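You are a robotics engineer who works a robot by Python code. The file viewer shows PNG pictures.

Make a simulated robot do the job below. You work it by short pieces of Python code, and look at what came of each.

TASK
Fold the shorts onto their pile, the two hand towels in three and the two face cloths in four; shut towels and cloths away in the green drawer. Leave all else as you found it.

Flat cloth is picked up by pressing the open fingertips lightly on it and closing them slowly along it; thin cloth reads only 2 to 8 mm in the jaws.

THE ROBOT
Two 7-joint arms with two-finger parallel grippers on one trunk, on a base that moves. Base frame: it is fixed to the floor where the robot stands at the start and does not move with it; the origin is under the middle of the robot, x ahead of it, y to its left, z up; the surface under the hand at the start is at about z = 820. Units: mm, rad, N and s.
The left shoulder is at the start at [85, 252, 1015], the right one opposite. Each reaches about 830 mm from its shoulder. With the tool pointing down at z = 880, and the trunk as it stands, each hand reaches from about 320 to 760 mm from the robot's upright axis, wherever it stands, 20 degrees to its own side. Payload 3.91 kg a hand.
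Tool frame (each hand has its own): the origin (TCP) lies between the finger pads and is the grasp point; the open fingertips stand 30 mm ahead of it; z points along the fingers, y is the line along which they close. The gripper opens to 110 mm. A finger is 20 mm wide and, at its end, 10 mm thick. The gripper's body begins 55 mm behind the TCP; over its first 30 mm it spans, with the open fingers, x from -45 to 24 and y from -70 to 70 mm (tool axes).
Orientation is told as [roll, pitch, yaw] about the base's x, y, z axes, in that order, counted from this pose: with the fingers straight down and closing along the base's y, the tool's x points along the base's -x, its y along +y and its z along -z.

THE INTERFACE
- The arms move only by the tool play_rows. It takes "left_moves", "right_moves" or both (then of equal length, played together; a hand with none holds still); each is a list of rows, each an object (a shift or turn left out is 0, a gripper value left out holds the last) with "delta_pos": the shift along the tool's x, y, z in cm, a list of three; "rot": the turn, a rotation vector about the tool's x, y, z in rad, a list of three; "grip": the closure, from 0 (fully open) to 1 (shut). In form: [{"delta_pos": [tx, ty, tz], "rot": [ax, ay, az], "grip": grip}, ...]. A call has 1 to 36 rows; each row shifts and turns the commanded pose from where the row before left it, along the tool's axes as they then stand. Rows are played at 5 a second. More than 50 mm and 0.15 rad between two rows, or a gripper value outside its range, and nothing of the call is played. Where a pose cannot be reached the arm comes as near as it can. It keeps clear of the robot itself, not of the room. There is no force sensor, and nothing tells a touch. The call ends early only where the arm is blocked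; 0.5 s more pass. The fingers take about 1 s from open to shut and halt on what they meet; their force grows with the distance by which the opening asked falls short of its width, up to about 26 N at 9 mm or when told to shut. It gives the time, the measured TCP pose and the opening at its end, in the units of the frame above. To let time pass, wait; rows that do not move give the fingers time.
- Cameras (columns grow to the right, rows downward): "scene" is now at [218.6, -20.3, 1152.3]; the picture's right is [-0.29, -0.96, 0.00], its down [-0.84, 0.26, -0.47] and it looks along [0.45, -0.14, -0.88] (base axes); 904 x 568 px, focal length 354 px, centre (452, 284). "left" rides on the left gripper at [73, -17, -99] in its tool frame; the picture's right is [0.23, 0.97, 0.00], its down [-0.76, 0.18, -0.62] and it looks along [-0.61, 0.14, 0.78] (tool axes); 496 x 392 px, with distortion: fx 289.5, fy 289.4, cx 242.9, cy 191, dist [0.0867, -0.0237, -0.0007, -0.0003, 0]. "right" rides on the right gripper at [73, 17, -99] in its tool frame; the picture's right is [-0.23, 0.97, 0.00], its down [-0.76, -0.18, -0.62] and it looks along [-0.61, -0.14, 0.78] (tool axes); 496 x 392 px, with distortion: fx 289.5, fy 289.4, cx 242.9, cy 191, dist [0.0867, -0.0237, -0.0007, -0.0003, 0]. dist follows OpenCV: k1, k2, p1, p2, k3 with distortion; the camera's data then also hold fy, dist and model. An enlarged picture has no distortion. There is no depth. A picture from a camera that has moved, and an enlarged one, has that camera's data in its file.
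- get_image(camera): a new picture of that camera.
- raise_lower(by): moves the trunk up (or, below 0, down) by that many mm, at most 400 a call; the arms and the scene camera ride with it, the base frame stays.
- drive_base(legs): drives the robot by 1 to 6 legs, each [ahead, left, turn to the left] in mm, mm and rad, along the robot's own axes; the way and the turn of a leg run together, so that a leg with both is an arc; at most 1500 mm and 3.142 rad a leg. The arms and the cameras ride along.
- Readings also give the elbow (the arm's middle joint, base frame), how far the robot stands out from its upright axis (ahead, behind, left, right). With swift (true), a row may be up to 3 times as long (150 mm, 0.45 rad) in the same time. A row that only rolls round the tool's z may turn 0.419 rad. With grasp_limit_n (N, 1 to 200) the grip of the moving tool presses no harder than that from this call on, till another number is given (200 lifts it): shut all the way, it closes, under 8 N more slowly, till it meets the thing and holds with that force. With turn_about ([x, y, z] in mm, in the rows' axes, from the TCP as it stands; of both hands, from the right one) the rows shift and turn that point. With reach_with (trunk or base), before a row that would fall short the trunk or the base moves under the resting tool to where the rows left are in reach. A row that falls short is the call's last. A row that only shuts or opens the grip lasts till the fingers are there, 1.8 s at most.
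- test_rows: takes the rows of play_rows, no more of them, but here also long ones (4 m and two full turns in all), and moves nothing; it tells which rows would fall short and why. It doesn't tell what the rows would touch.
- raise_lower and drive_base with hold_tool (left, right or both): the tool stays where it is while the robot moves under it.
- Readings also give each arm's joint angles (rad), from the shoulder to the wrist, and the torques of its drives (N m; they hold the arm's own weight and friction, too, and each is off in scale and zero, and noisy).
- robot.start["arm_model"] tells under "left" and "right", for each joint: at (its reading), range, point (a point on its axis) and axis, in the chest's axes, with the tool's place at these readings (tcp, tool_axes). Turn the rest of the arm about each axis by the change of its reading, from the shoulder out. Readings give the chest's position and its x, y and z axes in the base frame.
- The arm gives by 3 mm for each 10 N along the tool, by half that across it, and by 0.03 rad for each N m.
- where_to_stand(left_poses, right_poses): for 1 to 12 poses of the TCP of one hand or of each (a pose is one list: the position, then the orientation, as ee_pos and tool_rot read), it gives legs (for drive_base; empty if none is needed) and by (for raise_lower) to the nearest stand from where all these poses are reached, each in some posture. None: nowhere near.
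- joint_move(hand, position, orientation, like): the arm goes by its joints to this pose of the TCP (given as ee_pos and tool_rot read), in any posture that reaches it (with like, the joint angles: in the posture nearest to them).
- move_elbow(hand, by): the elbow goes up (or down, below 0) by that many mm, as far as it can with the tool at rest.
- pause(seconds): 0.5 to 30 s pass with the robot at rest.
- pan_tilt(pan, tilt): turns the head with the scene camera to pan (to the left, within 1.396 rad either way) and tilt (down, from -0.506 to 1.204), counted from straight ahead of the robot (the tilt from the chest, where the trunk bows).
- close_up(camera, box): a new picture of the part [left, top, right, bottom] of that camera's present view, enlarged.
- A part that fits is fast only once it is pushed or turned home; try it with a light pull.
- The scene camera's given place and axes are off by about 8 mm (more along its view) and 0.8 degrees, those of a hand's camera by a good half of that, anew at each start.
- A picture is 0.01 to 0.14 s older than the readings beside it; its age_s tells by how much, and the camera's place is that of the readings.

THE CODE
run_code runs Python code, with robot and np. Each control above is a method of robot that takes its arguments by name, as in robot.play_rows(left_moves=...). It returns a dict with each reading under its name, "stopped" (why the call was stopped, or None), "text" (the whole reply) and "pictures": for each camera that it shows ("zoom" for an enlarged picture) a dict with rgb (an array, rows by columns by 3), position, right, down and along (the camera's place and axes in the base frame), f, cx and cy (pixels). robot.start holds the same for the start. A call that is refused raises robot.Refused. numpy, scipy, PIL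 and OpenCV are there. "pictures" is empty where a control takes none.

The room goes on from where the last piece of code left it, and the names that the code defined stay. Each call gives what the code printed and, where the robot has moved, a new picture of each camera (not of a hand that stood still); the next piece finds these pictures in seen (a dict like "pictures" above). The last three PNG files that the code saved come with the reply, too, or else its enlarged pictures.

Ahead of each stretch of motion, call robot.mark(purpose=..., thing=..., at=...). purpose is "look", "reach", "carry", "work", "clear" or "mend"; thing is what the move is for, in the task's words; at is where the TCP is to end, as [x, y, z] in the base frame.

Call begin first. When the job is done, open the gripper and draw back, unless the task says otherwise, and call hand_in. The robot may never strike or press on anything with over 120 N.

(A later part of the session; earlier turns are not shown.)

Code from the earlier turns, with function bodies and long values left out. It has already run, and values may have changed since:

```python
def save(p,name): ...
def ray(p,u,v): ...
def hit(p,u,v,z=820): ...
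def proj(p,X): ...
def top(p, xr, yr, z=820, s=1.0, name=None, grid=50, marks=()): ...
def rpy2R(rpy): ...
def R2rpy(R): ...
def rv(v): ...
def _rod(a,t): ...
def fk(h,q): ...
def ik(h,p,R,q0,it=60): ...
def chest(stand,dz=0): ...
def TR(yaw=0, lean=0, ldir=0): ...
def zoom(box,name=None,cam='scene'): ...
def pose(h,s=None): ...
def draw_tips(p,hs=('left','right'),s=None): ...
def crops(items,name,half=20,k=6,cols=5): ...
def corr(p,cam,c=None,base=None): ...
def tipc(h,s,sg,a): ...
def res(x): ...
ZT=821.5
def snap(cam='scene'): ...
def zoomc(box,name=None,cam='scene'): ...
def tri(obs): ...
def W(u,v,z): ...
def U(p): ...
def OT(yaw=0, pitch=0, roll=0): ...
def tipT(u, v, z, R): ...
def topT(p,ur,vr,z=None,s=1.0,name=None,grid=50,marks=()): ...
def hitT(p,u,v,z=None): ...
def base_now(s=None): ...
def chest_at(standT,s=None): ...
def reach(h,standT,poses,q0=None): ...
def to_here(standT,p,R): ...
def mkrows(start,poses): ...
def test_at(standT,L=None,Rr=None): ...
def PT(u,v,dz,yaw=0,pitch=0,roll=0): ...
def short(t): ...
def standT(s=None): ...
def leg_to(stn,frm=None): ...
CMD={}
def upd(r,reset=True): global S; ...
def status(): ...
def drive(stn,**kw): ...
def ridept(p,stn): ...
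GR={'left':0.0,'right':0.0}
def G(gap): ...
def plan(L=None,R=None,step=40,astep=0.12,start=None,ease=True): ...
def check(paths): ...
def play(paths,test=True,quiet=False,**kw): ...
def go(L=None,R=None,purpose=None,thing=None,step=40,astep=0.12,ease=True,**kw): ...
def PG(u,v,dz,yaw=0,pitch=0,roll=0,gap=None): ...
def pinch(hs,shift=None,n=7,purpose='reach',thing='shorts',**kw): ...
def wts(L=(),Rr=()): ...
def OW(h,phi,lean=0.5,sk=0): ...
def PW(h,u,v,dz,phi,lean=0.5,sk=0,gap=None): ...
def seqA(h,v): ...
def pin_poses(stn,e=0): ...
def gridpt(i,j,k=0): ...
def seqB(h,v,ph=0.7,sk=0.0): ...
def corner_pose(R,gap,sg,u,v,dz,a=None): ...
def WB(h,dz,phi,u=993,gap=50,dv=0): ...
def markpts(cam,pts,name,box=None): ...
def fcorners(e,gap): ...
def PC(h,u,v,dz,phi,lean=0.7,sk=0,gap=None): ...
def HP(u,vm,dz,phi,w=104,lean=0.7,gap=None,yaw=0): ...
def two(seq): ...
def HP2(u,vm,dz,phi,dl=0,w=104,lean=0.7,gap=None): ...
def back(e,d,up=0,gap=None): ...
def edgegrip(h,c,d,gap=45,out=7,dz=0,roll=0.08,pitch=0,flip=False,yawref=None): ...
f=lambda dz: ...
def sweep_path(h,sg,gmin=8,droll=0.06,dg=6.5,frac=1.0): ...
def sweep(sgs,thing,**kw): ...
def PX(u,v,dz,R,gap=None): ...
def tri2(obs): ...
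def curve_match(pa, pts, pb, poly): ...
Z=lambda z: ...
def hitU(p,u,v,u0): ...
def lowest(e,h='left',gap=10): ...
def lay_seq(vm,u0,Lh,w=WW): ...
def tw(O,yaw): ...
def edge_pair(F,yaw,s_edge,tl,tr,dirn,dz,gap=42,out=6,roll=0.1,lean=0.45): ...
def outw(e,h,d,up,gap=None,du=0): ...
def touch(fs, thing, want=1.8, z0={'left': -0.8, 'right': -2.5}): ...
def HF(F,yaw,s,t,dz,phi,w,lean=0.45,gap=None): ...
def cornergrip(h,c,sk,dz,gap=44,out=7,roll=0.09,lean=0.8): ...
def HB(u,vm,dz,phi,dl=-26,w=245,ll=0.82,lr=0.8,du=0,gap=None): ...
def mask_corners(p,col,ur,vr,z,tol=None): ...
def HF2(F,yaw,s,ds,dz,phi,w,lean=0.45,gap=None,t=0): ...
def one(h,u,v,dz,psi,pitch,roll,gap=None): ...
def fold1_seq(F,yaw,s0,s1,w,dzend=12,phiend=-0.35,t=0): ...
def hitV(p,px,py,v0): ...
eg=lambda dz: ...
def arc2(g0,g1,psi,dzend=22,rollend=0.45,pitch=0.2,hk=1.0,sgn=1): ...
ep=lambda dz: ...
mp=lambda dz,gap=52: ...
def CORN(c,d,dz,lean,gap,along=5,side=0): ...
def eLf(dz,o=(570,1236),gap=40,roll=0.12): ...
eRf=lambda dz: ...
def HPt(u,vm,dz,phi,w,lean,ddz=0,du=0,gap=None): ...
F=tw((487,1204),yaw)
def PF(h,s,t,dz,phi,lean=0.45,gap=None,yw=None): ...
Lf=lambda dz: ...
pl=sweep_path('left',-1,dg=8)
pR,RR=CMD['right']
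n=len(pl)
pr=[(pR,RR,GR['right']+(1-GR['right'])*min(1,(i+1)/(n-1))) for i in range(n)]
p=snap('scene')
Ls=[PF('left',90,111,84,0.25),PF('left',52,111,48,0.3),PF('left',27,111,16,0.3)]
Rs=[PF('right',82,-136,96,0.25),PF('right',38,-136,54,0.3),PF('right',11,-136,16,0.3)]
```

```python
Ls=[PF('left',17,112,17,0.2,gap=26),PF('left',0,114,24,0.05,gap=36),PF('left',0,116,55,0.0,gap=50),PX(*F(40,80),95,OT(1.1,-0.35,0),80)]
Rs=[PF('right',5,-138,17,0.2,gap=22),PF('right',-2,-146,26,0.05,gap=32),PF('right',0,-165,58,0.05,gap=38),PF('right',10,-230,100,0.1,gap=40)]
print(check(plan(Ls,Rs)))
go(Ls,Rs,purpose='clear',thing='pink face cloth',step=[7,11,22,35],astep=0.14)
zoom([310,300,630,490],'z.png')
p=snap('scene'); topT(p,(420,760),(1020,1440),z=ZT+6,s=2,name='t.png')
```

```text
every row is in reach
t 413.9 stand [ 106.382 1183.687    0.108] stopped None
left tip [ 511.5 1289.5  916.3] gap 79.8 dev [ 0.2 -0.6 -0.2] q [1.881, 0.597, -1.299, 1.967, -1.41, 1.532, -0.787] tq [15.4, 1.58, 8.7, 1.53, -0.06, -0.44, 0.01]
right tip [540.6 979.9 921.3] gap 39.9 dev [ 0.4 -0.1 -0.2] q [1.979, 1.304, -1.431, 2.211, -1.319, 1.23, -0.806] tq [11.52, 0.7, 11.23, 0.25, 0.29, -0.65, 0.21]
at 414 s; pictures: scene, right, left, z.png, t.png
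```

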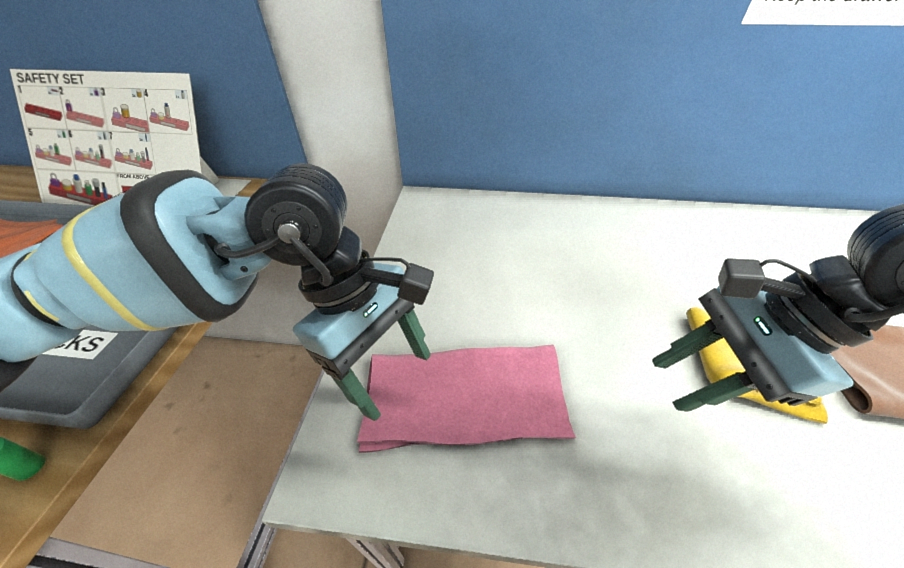

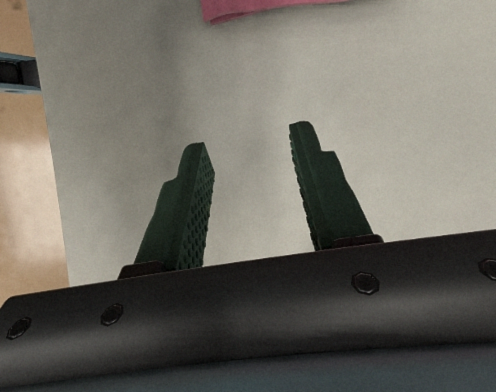

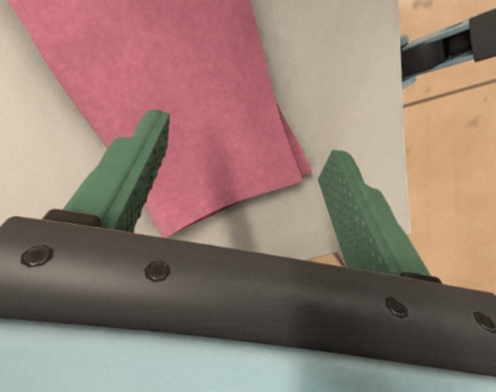

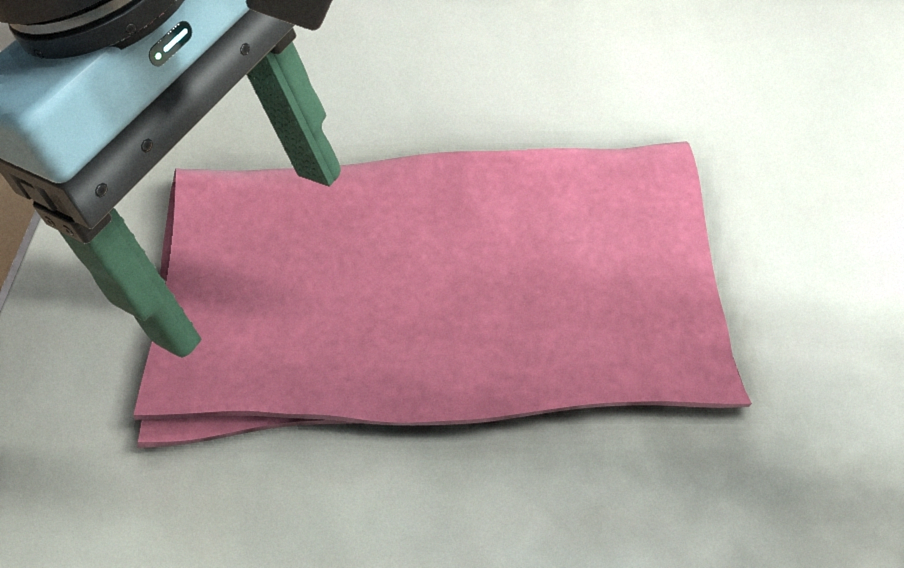

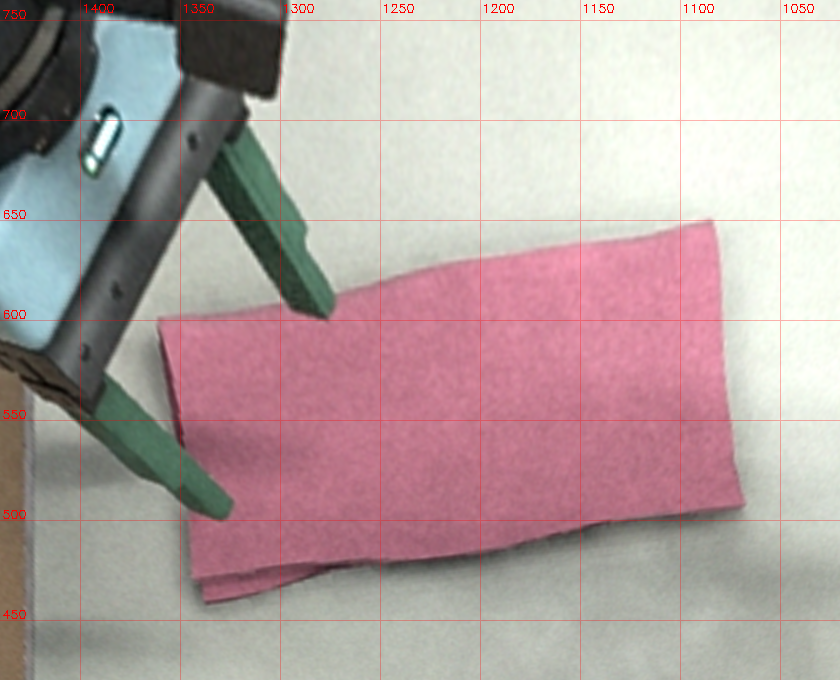

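```python
c0=np.array([555,1214.]); c1=np.array([600,1236.])
tw_=lambda k,dz:PG(*(c0+(c1-c0)*k),dz,0.17+k*1.51,-0.2,0,100)
print(check(plan([tw_(0,30),tw_(0,4)]+[tw_(k,4) for k in(0.25,0.5,0.75,1)],None)))
go([tw_(0,35),tw_(0,13),tw_(0,4)],None,purpose='reach',thing='pink face cloth',step=[32,16,5],astep=0.14)
```

```text
every row is in reach
t 416.7 stand [ 106.382 1183.687    0.108] stopped None
left tip [ 555.9 1212.8  829.5] gap 99.3 dev [ 0.9 -1.2  2. ] q [1.861, 0.173, -1.487, 1.522, -1.588, 1.637, -1.737] tq [15.88, -0.36, 6.86, 1.56, -0.24, -0.25, 0.0]
right tip [540.2 980.1 921.4] gap 39.9 dev [-0.1  0.  -0.1] q [1.979, 1.304, -1.431, 2.211, -1.321, 1.23, -0.805] tq [11.74, 1.01, 11.28, -0.03, 0.34, -0.68, 0.23]
at 417 s; pictures: scene, left
```

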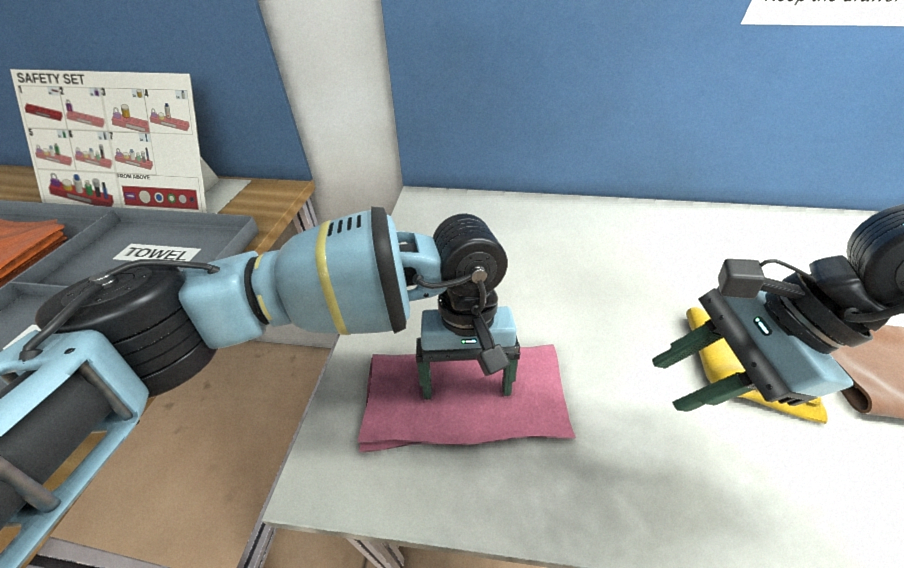

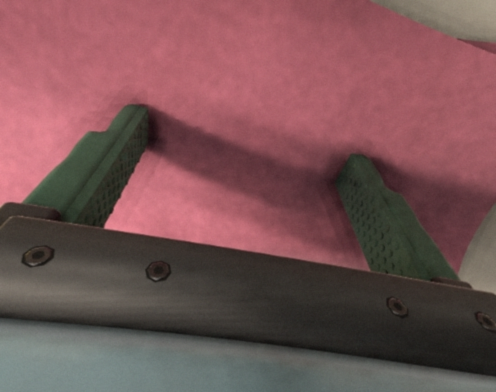

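```python
go([tw_(k,4.4) for k in(0.17,0.35)],None,purpose='work',thing='pink face cloth',astep=0.11)
zoom([310,290,630,490],'z.png')
```

```text
t 418.3 stand [ 106.382 1183.687    0.108] stopped None
left tip [ 571.6 1221.   829.5] gap 99.6 dev [ 0.7 -0.8  1.6] q [1.834, 0.243, -1.449, 1.557, -1.62, 1.566, -1.253] tq [15.57, 0.08, 7.34, 2.47, -0.15, -0.2, 0.11]
right tip [540.4 980.  921.4] gap 39.9 dev [ 0.1  0.  -0.1] q [1.979, 1.304, -1.431, 2.211, -1.319, 1.23, -0.805] tq [11.44, 0.44, 11.37, 0.05, 0.27, -0.62, 0.2]
at 418 s; pictures: scene, left, z.png
```

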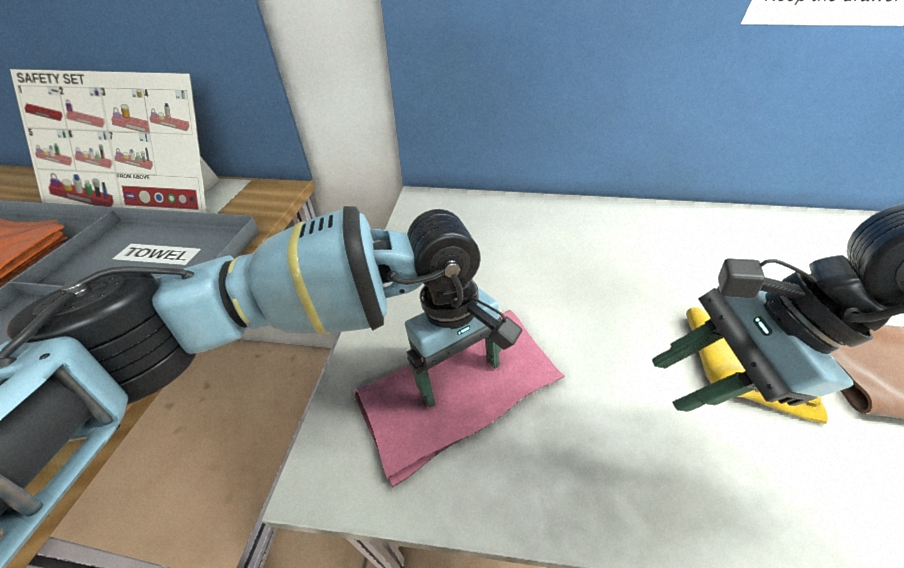

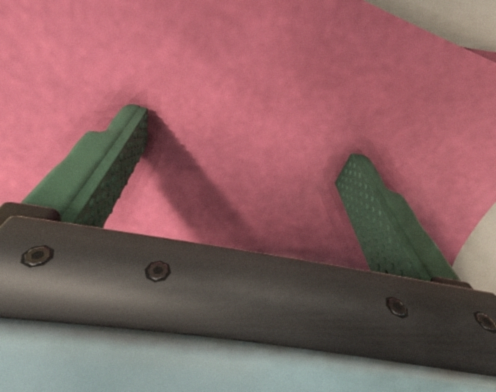

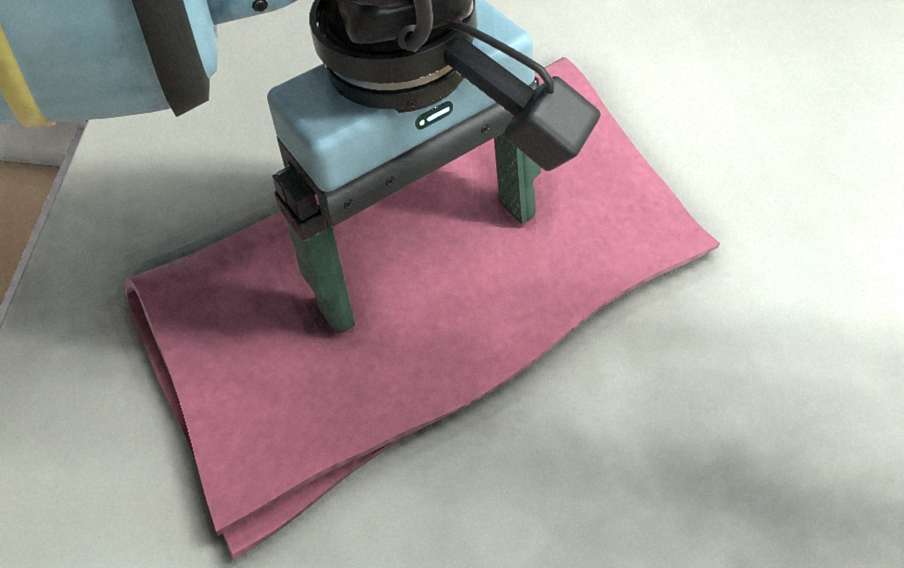

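```python
go([tw_(k,4.4) for k in(0.57,0.78,1)],None,purpose='work',thing='pink face cloth',astep=0.12,quiet=True)
go([PG(*c1,28,1.68,-0.25,0,92),PX(520,1320,70,OT(1.68,-0.5,0),50)],[PX(535,1000,98,OT(-1.42,-0.47,0),42),PX(520,1110,70,OT(-1.46,-0.55,0),46)],purpose='reach',thing='pink face cloth',step=[14,35])
p=snap('scene'); topT(p,(420,780),(1060,1400),z=ZT+6,s=2,name='t.png')
print(mask_corners(p,'pink',(420,840),(1020,1420),ZT+6))
```

```text
t 422.4 stand [ 106.382 1183.687    0.108] stopped None
left tip [ 520.  1319.4  892. ] gap 50.1 dev [-0.2 -0.5  0.5] q [1.691, 0.826, -1.199, 2.143, -1.597, 1.297, -0.319] tq [14.1, 2.06, 7.99, 1.6, 0.09, -0.52, -0.16]
right tip [ 520.1 1110.9  891.2] gap 45.0 dev [ 0.2  0.9 -0.3] q [1.93, 0.97, -1.506, 2.222, -1.473, 1.059, -0.382] tq [14.4, 0.47, 11.24, 0.88, 0.24, -0.82, 0.17]
{'NL': array([ 457.5, 1292.5]), 'NR': array([ 459., 1154.]), 'FL': array([ 736., 1309.]), 'FR': array([ 731.5, 1172.5])}
at 422 s; pictures: scene, right, left, t.png
```

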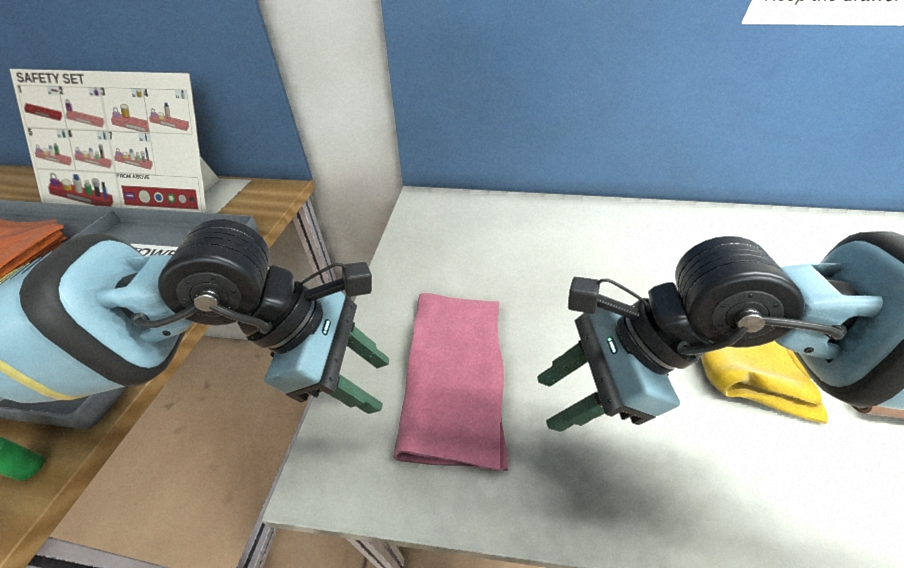

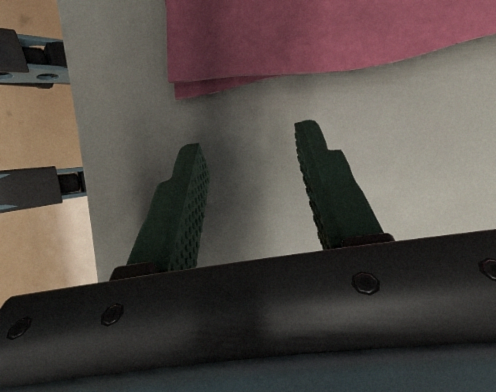

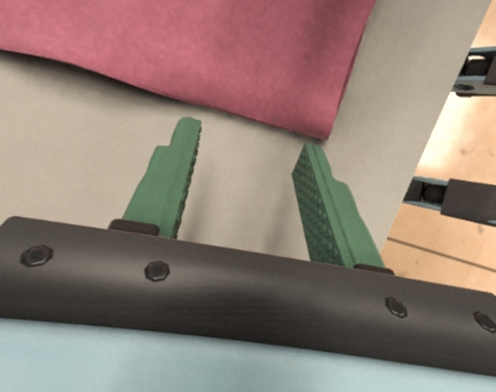

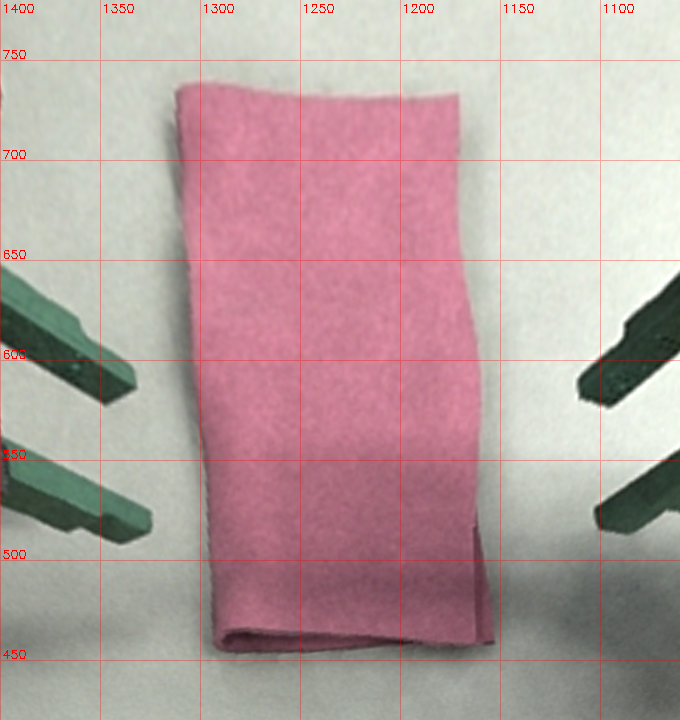

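```python
yaw=0.04; F=tw((458.5,1227.5),yaw)
ep=lambda dz:edge_pair(F,yaw,0,50,-50,1,dz,gap=46,out=6,roll=0.15,lean=0.6)
e,sgs=ep(24)
w2=84
def fold2_seq(F,yaw,s0,s1,w,dzend=24,phiend=-0.3,t=0,lean=0.6):
    m=(s0+s1)/2; r=(s1-s0)/2
    pts=[(m-0.92*r,0.32*r,0.08),(m-0.6*r,0.68*r,-0.02),(m-0.08*r,0.88*r,-0.15),(m+0.42*r,0.76*r,-0.26),(m+0.78*r,0.48*r,phiend),(s1,dzend,phiend)]
    return [HF(F,yaw,s,t*(s-s0)/(s1-s0),dz,phi,w,lean) for s,dz,phi in pts]
print(check(plan(*two([e,ep(0)[0]]+fold2_seq(F,yaw,36,238,w2)))))
go(*two([e]),purpose='reach',thing='pink face cloth',step=28)
e0,_=ep(0)
for h,q in zip(('left','right'),e0): markpts(h,fcorners(q,46),h+'.png',box=[110,20,400,250])
```

```text
every row is in reach
t 423.9 stand [ 106.382 1183.687    0.108] stopped None
left tip [ 473.1 1269.   854.6] gap 45.9 dev [ 0.5 -0.8  0.1] q [1.562, 0.813, -1.29, 2.337, -1.909, 1.115, -0.23] tq [12.97, 1.76, 7.16, 3.19, -0.04, -0.64, -0.02]
right tip [ 476.2 1186.9  854.8] gap 45.0 dev [0.2 0.5 0.3] q [1.822, 0.773, -1.595, 2.389, -2.07, 0.988, 0.136] tq [14.41, 1.06, 10.83, 2.87, -0.06, -0.98, 0.14]
at 424 s; pictures: scene, right, left, left.png, right.png
```

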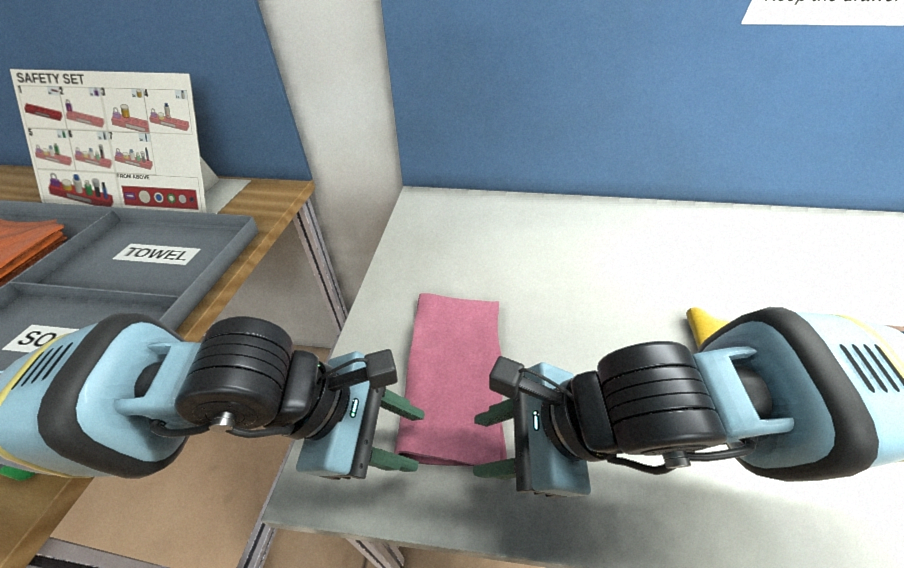

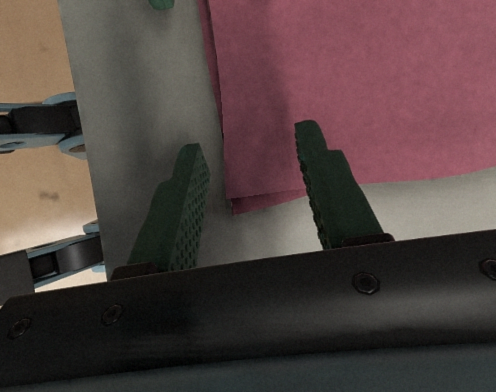

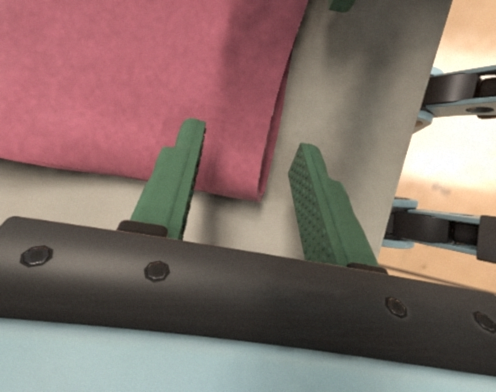

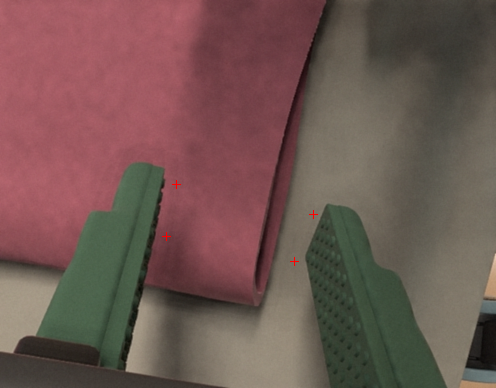

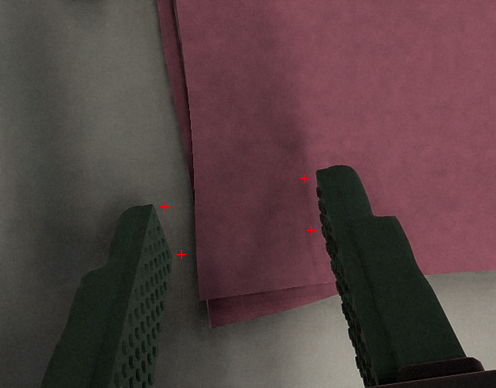

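```python
touch({'left':lambda dz:ep(dz)[0][0],'right':lambda dz:ep(dz)[0][1]},'pink face cloth',z0={'left':-2.3,'right':-3})
sweep(sgs,'pink face cloth',dg=8)
p=snap('scene'); print(mask_corners(p,'pink',(420,840),(1020,1420),ZT+6))
tips=[(U(e[0]+e[1]@np.array([0,0,30]))) for e in CMD.values()]; print(np.round(tips,1))
zoom([370,380,540,490],'z.png')
```

```text
give {'left': np.float64(1.597861914036912), 'right': np.float64(1.9978619140368892)}
{'left': -2.3, 'right': -3}
t 427.1 stand [ 106.382 1183.687    0.108] stopped None
left tip [ 491.4 1268.9  831. ] gap 7.5 dev [ 0.2 -1.7  0.2] q [1.513, 0.806, -1.316, 2.288, -2.011, 1.063, -0.29] tq [11.54, 3.47, 6.3, 3.42, -0.29, -0.27, -0.05]
right tip [ 494.5 1188.3  830.3] gap 7.8 dev [0.  1.  0.1] q [1.777, 0.771, -1.635, 2.339, -2.185, 0.941, 0.105] tq [12.96, 1.7, 9.0, 2.95, -0.03, -0.03, 0.22]
{'NL': array([ 495. , 1291.5]), 'NR': array([ 495. , 1183.5]), 'FL': array([ 734.5, 1308.5]), 'FR': array([ 730. , 1172.5])}
[[ 491.2 1270.6  830.8]
 [ 494.5 1187.2  830.1]]
at 427 s; pictures: scene, right, left, z.png
```

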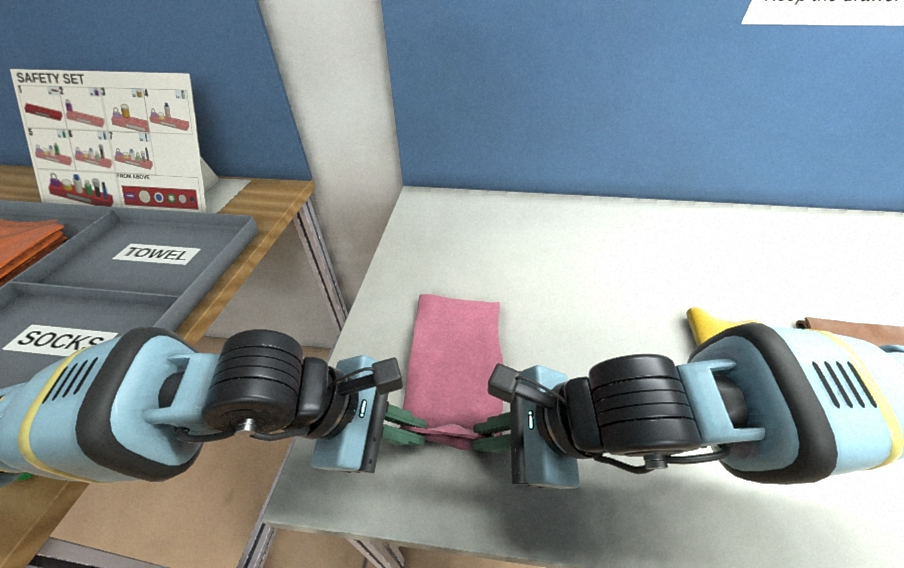

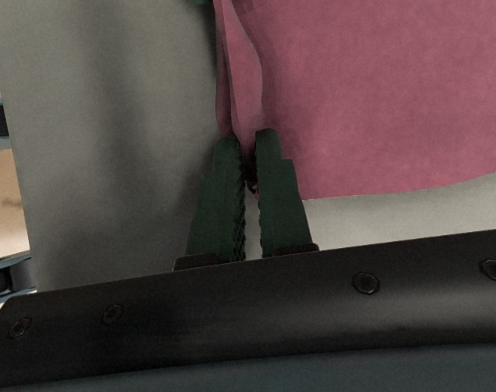

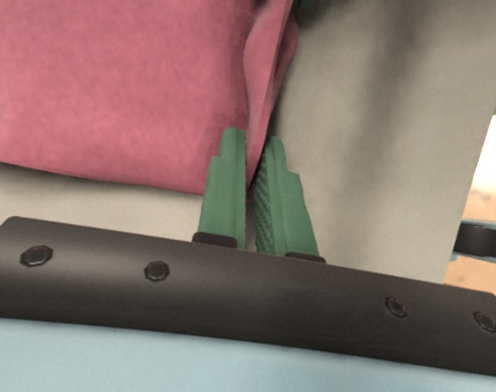

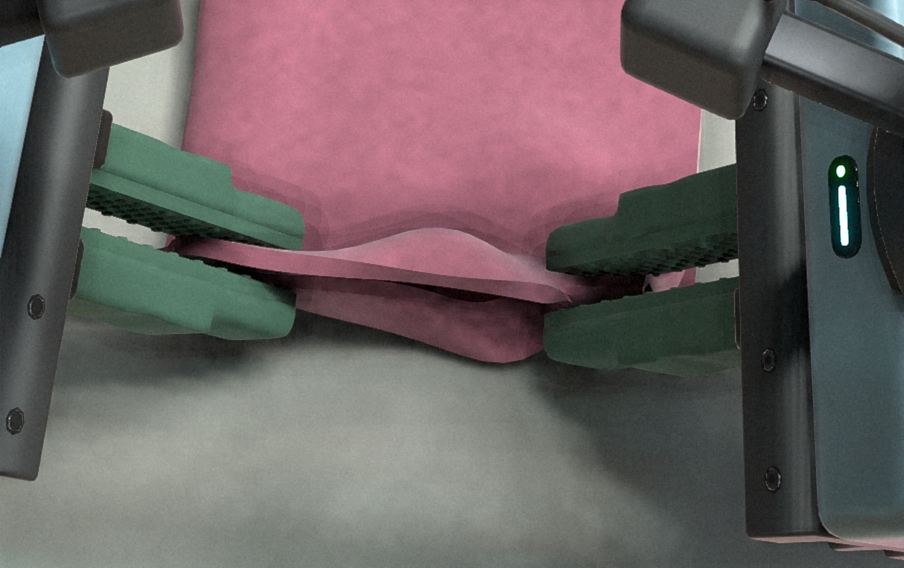

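```python
seq=fold2_seq(F,yaw,35,236,85,dzend=25,phiend=-0.28,t=3)
seq[-1]=HF2(F,yaw,236,4,25,-0.28,85,0.6,t=3); seq[-2]=HF2(F,yaw,214,3,48,-0.28,85,0.6,t=3)
go(*two(seq),purpose='work',thing='pink face cloth',step=[20,26,28,26,22,14])
zoom([370,270,550,400],'z.png')
p=snap('scene'); topT(p,(540,780),(1100,1380),z=ZT+12,s=2.5,name='t.png')
```

```text
t 430.2 stand [ 106.382 1183.687    0.108] stopped None
left tip [ 695.1 1281.3  847.3] gap 6.6 dev [ 0.5 -1.2  0.8] q [1.773, 0.262, -1.213, 0.927, -1.321, 1.504, -0.956] tq [19.26, 0.42, 5.33, 2.15, -0.11, -0.23, -0.12]
right tip [ 693.4 1197.9  847. ] gap 7.2 dev [-0.5  0.5  0.5] q [1.85, 0.401, -1.44, 1.141, -1.159, 1.281, -0.798] tq [22.26, 0.85, 10.68, 2.23, 0.39, -0.32, 0.28]
at 430 s; pictures: scene, right, left, z.png, t.png
```

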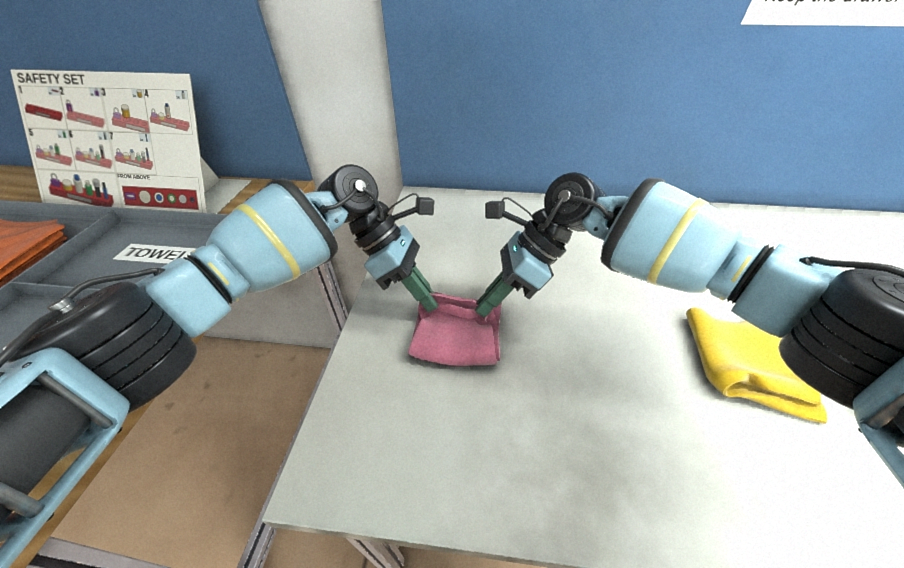

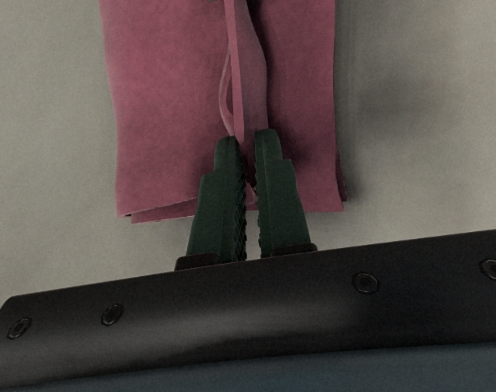

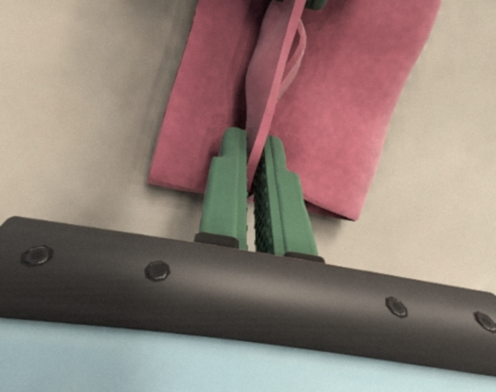

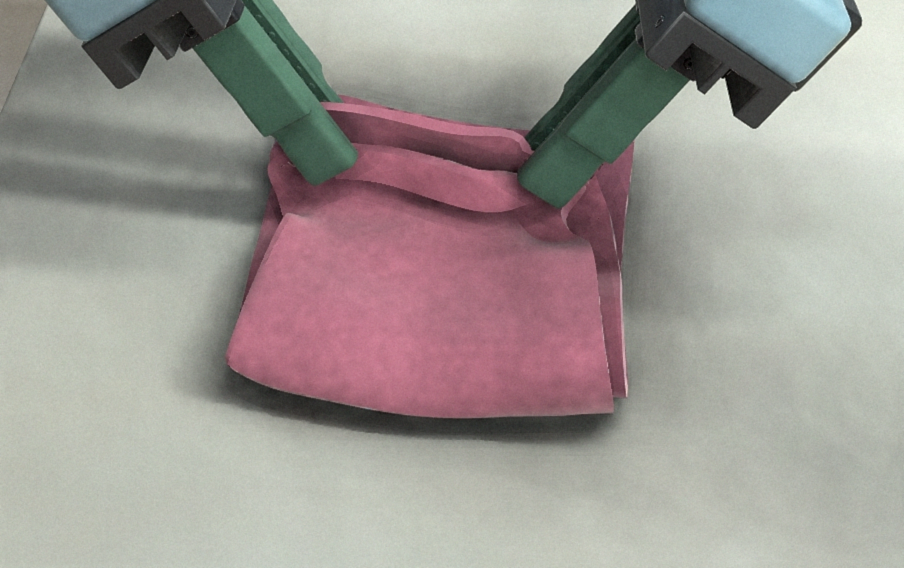

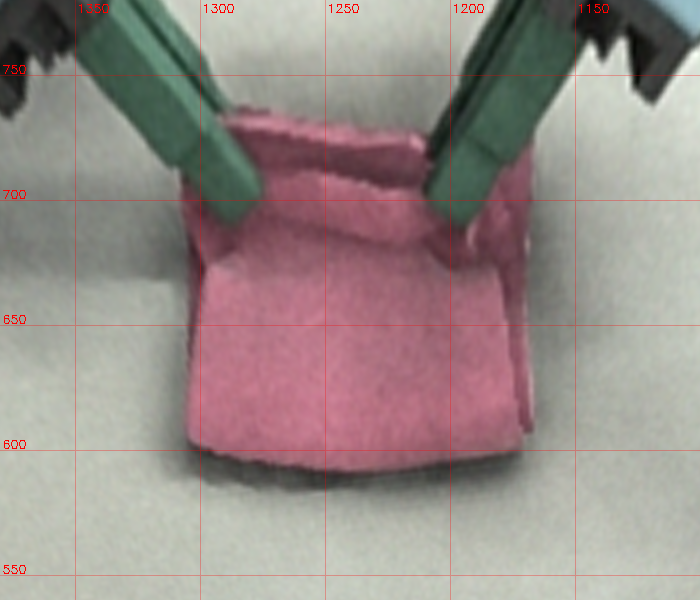

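```python
s=236
seq=[HF2(F,yaw,s+12,4,25,-0.15,87,0.6,30,t=3),HF2(F,yaw,s+36,4,28,0.0,90,0.6,38,t=3),HF2(F,yaw,s+46,2,55,0.1,110,0.58,42,t=3),HF(F,yaw,s+15,0,105,0.1,230,0.5,44)]
go(*two(seq),purpose='clear',thing='pink face cloth',step=[7,11,22,35])
zoom([370,270,550,400],'z.png')
p=snap('scene'); topT(p,(540,780),(1100,1380),z=ZT+14,s=2.5,name='t.png')
```

```text
t 432.4 stand [ 106.382 1183.687    0.108] stopped None
left tip [ 705.4 1351.5  926.4] gap 43.2 dev [ 0.6 -0.9 -0.1] q [1.878, 0.553, -1.223, 1.374, -1.466, 1.372, -0.894] tq [19.14, 0.18, 8.17, 2.09, 0.27, -0.43, -0.14]
right tip [ 714.1 1122.6  926.1] gap 43.5 dev [ 0.1 -0.1 -0.5] q [2.026, 0.677, -1.478, 1.531, -1.368, 1.176, -0.719] tq [20.79, -0.48, 12.78, 0.46, 0.39, -0.7, 0.16]
at 432 s; pictures: scene, right, left, z.png, t.png
```

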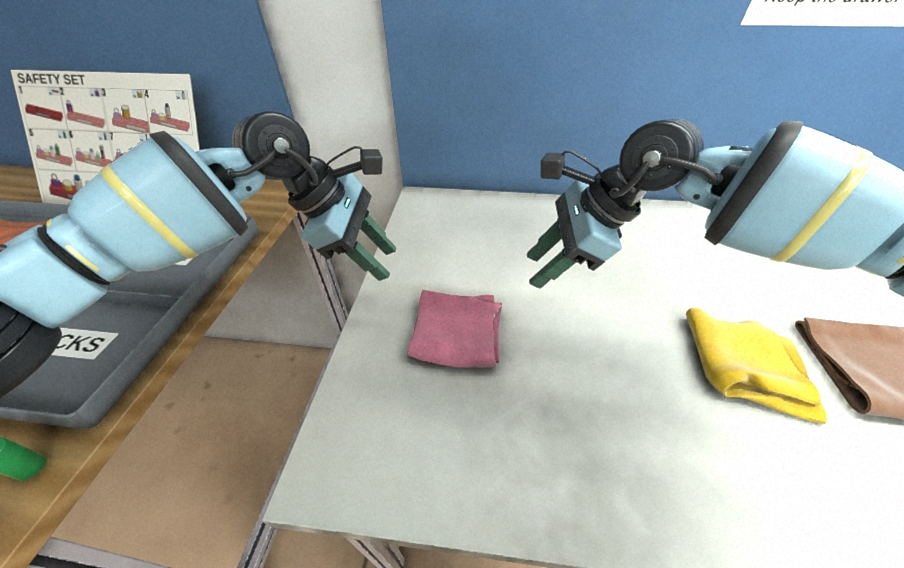

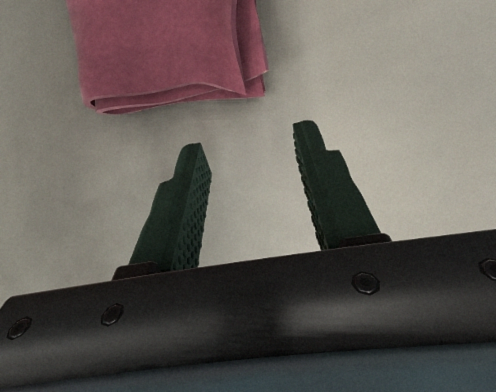

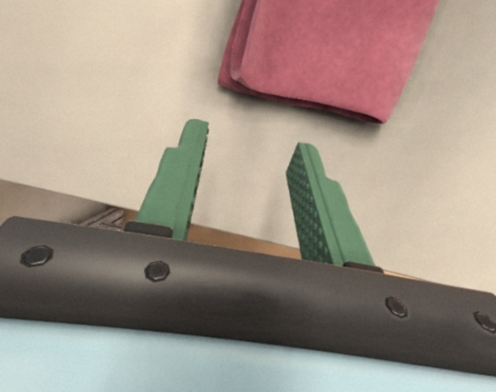

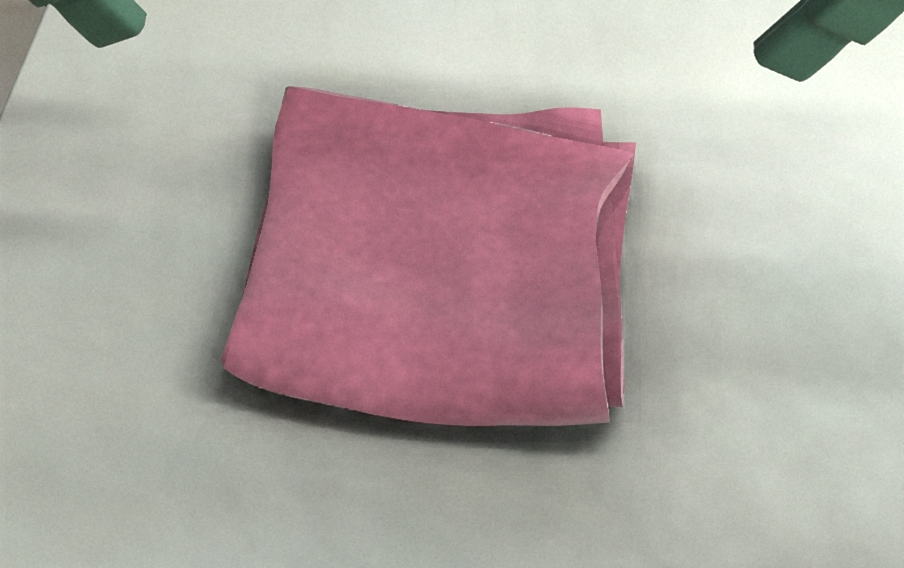

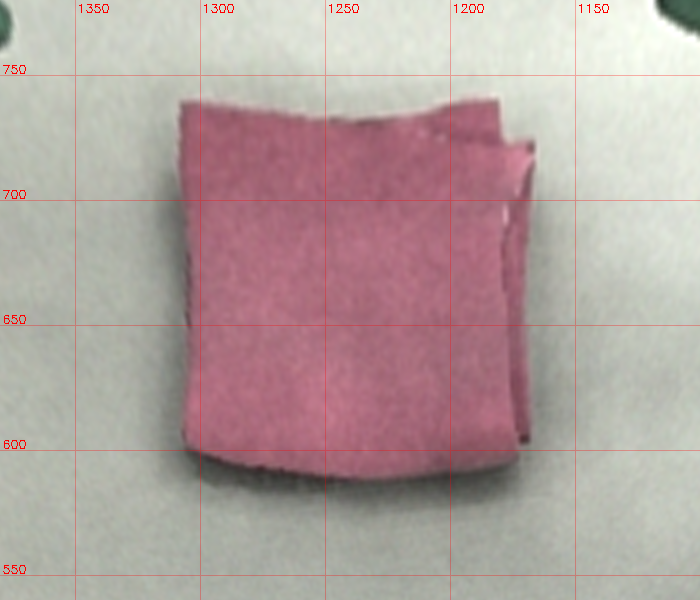

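```python
stn=(102,560,0.0)
robot.mark(purpose='mend',thing='brown hand towel',at=ridept(CMD['left'][0],stn).tolist())
drive(stn)
p=snap('scene'); topT(p,(480,820),(330,760),z=ZT+18,s=2,name='t.png')
zoom([350,250,600,400],'z.png'); zoom([600,280,720,400],'z2.png')
```

```text
t 438.1 stand [104.11  561.839   0.013] stopped None
left tip [717.9 678.5 925.6] gap 43.2 dev [0. 0. 0.] q [1.878, 0.553, -1.223, 1.372, -1.464, 1.374, -0.897] tq [19.29, 1.5, 8.12, 1.56, 0.18, -0.49, -0.1]
right tip [705.7 449.6 925.6] gap 43.5 dev [0. 0. 0.] q [2.026, 0.675, -1.478, 1.529, -1.367, 1.178, -0.721] tq [20.97, 0.23, 12.93, 0.75, 0.37, -0.69, 0.2]
at 438 s; pictures: scene, right, left, t.png, z.png, z2.png
```

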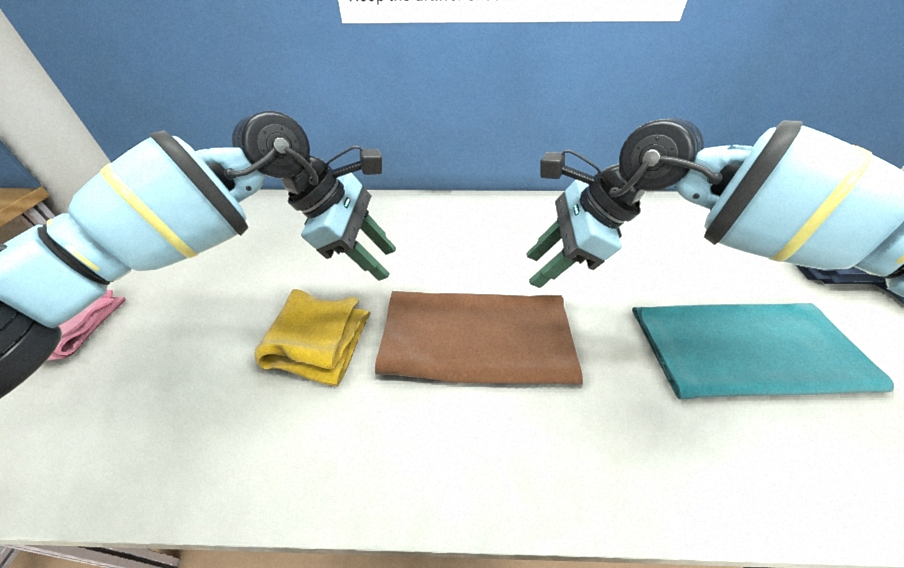

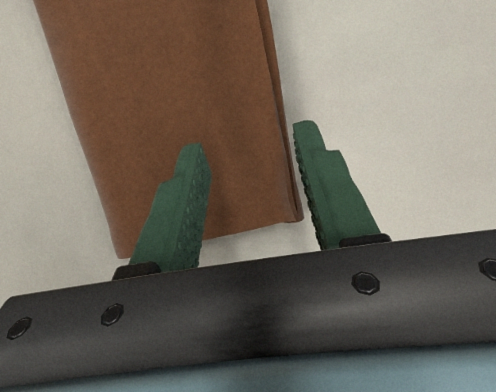

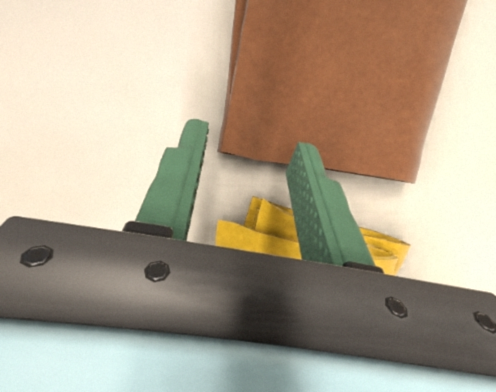

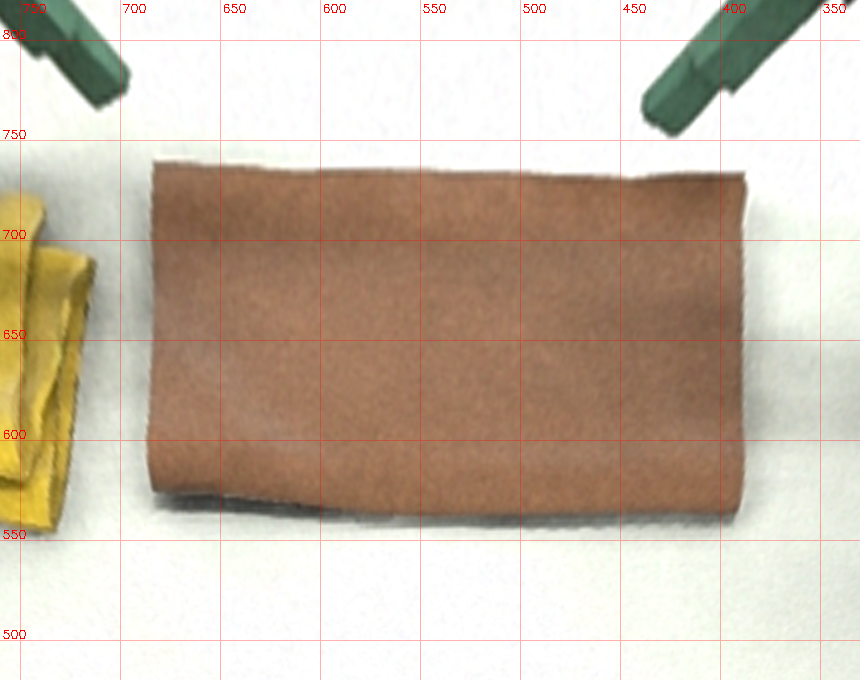

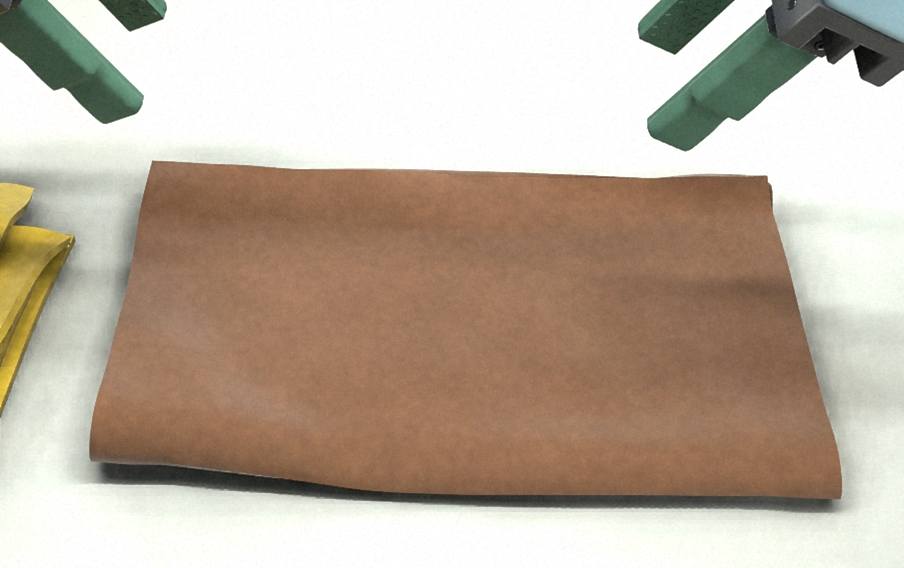

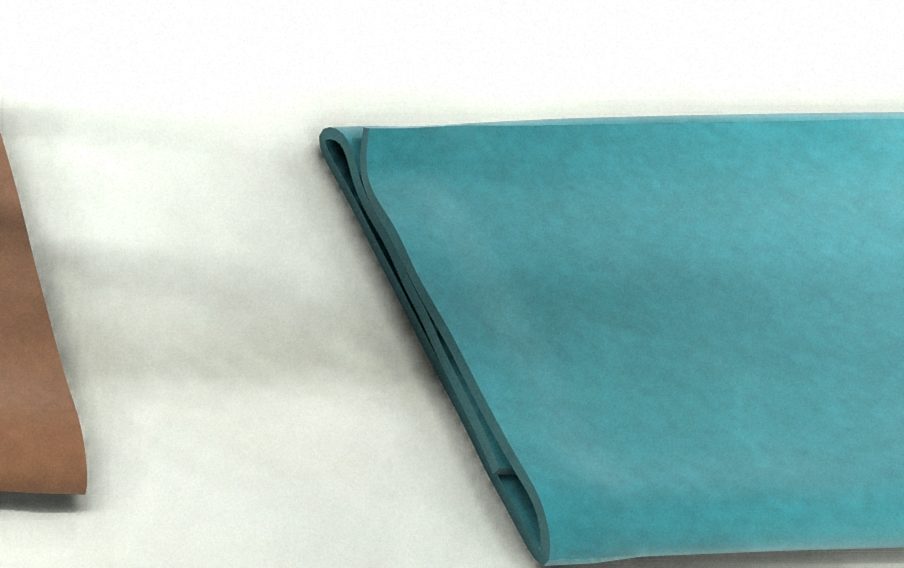

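```python
zl=zoomc([180,70,300,165],'left.png','left'); zr=zoomc([225,140,345,235],'right.png','right')
zs=zoomc([350,250,600,400],None)
```

```text
at 438 s; pictures: left.png, right.png
```

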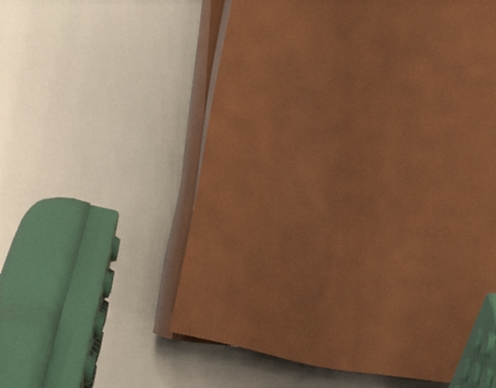

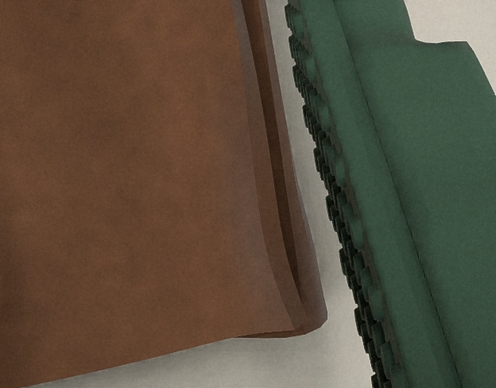

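```python
print('L corner',tri2([(zs,152,161),(zl,173,332)]))
print('R corner',tri2([(zs,767,177),(zr,293,329)]))
for z in(22,26,30):
    print(z,hitT(zs,152,161,ZT+z).round(1),hitT(zl,173,332,ZT+z).round(1),hitT(zs,767,177,ZT+z).round(1),hitT(zr,293,329,ZT+z).round(1))
print('fold ends',hitT(zl,155,333,ZT+10).round(1),hitT(zr,326,320,ZT+10).round(1))
print('edge inward',hitT(zl,205,130,ZT+24).round(1),hitT(zr,250,130,ZT+24).round(1))
```

```text
L corner (array([736.1, 683.2, 841.9]), [array([-2. ,  0.1]), array([-0.7, -4.8])])
R corner (array([726.3, 386.4, 846.7]), [array([ 6.1, -0.9]), array([ -2.2, -14.1])])
22 [734.8 681.9 843.5] [735.8 684.  843.5] [728.9 388.1 843.5] [726.4 382.6 843.5]
26 [730.9 680.8 847.5] [735.5 683.9 847.5] [725.1 389.7 847.5] [726.  383.9 847.5]
30 [727.1 679.7 851.5] [735.3 683.7 851.5] [721.3 391.2 851.5] [725.7 385.1 851.5]
fold ends [739.9 685.1 831.5] [734.6 379.2 831.5]
edge inward [734.9 647.1 845.5] [726.8 423.  845.5]
at 438 s; pictures: none, as the robot has not moved
```

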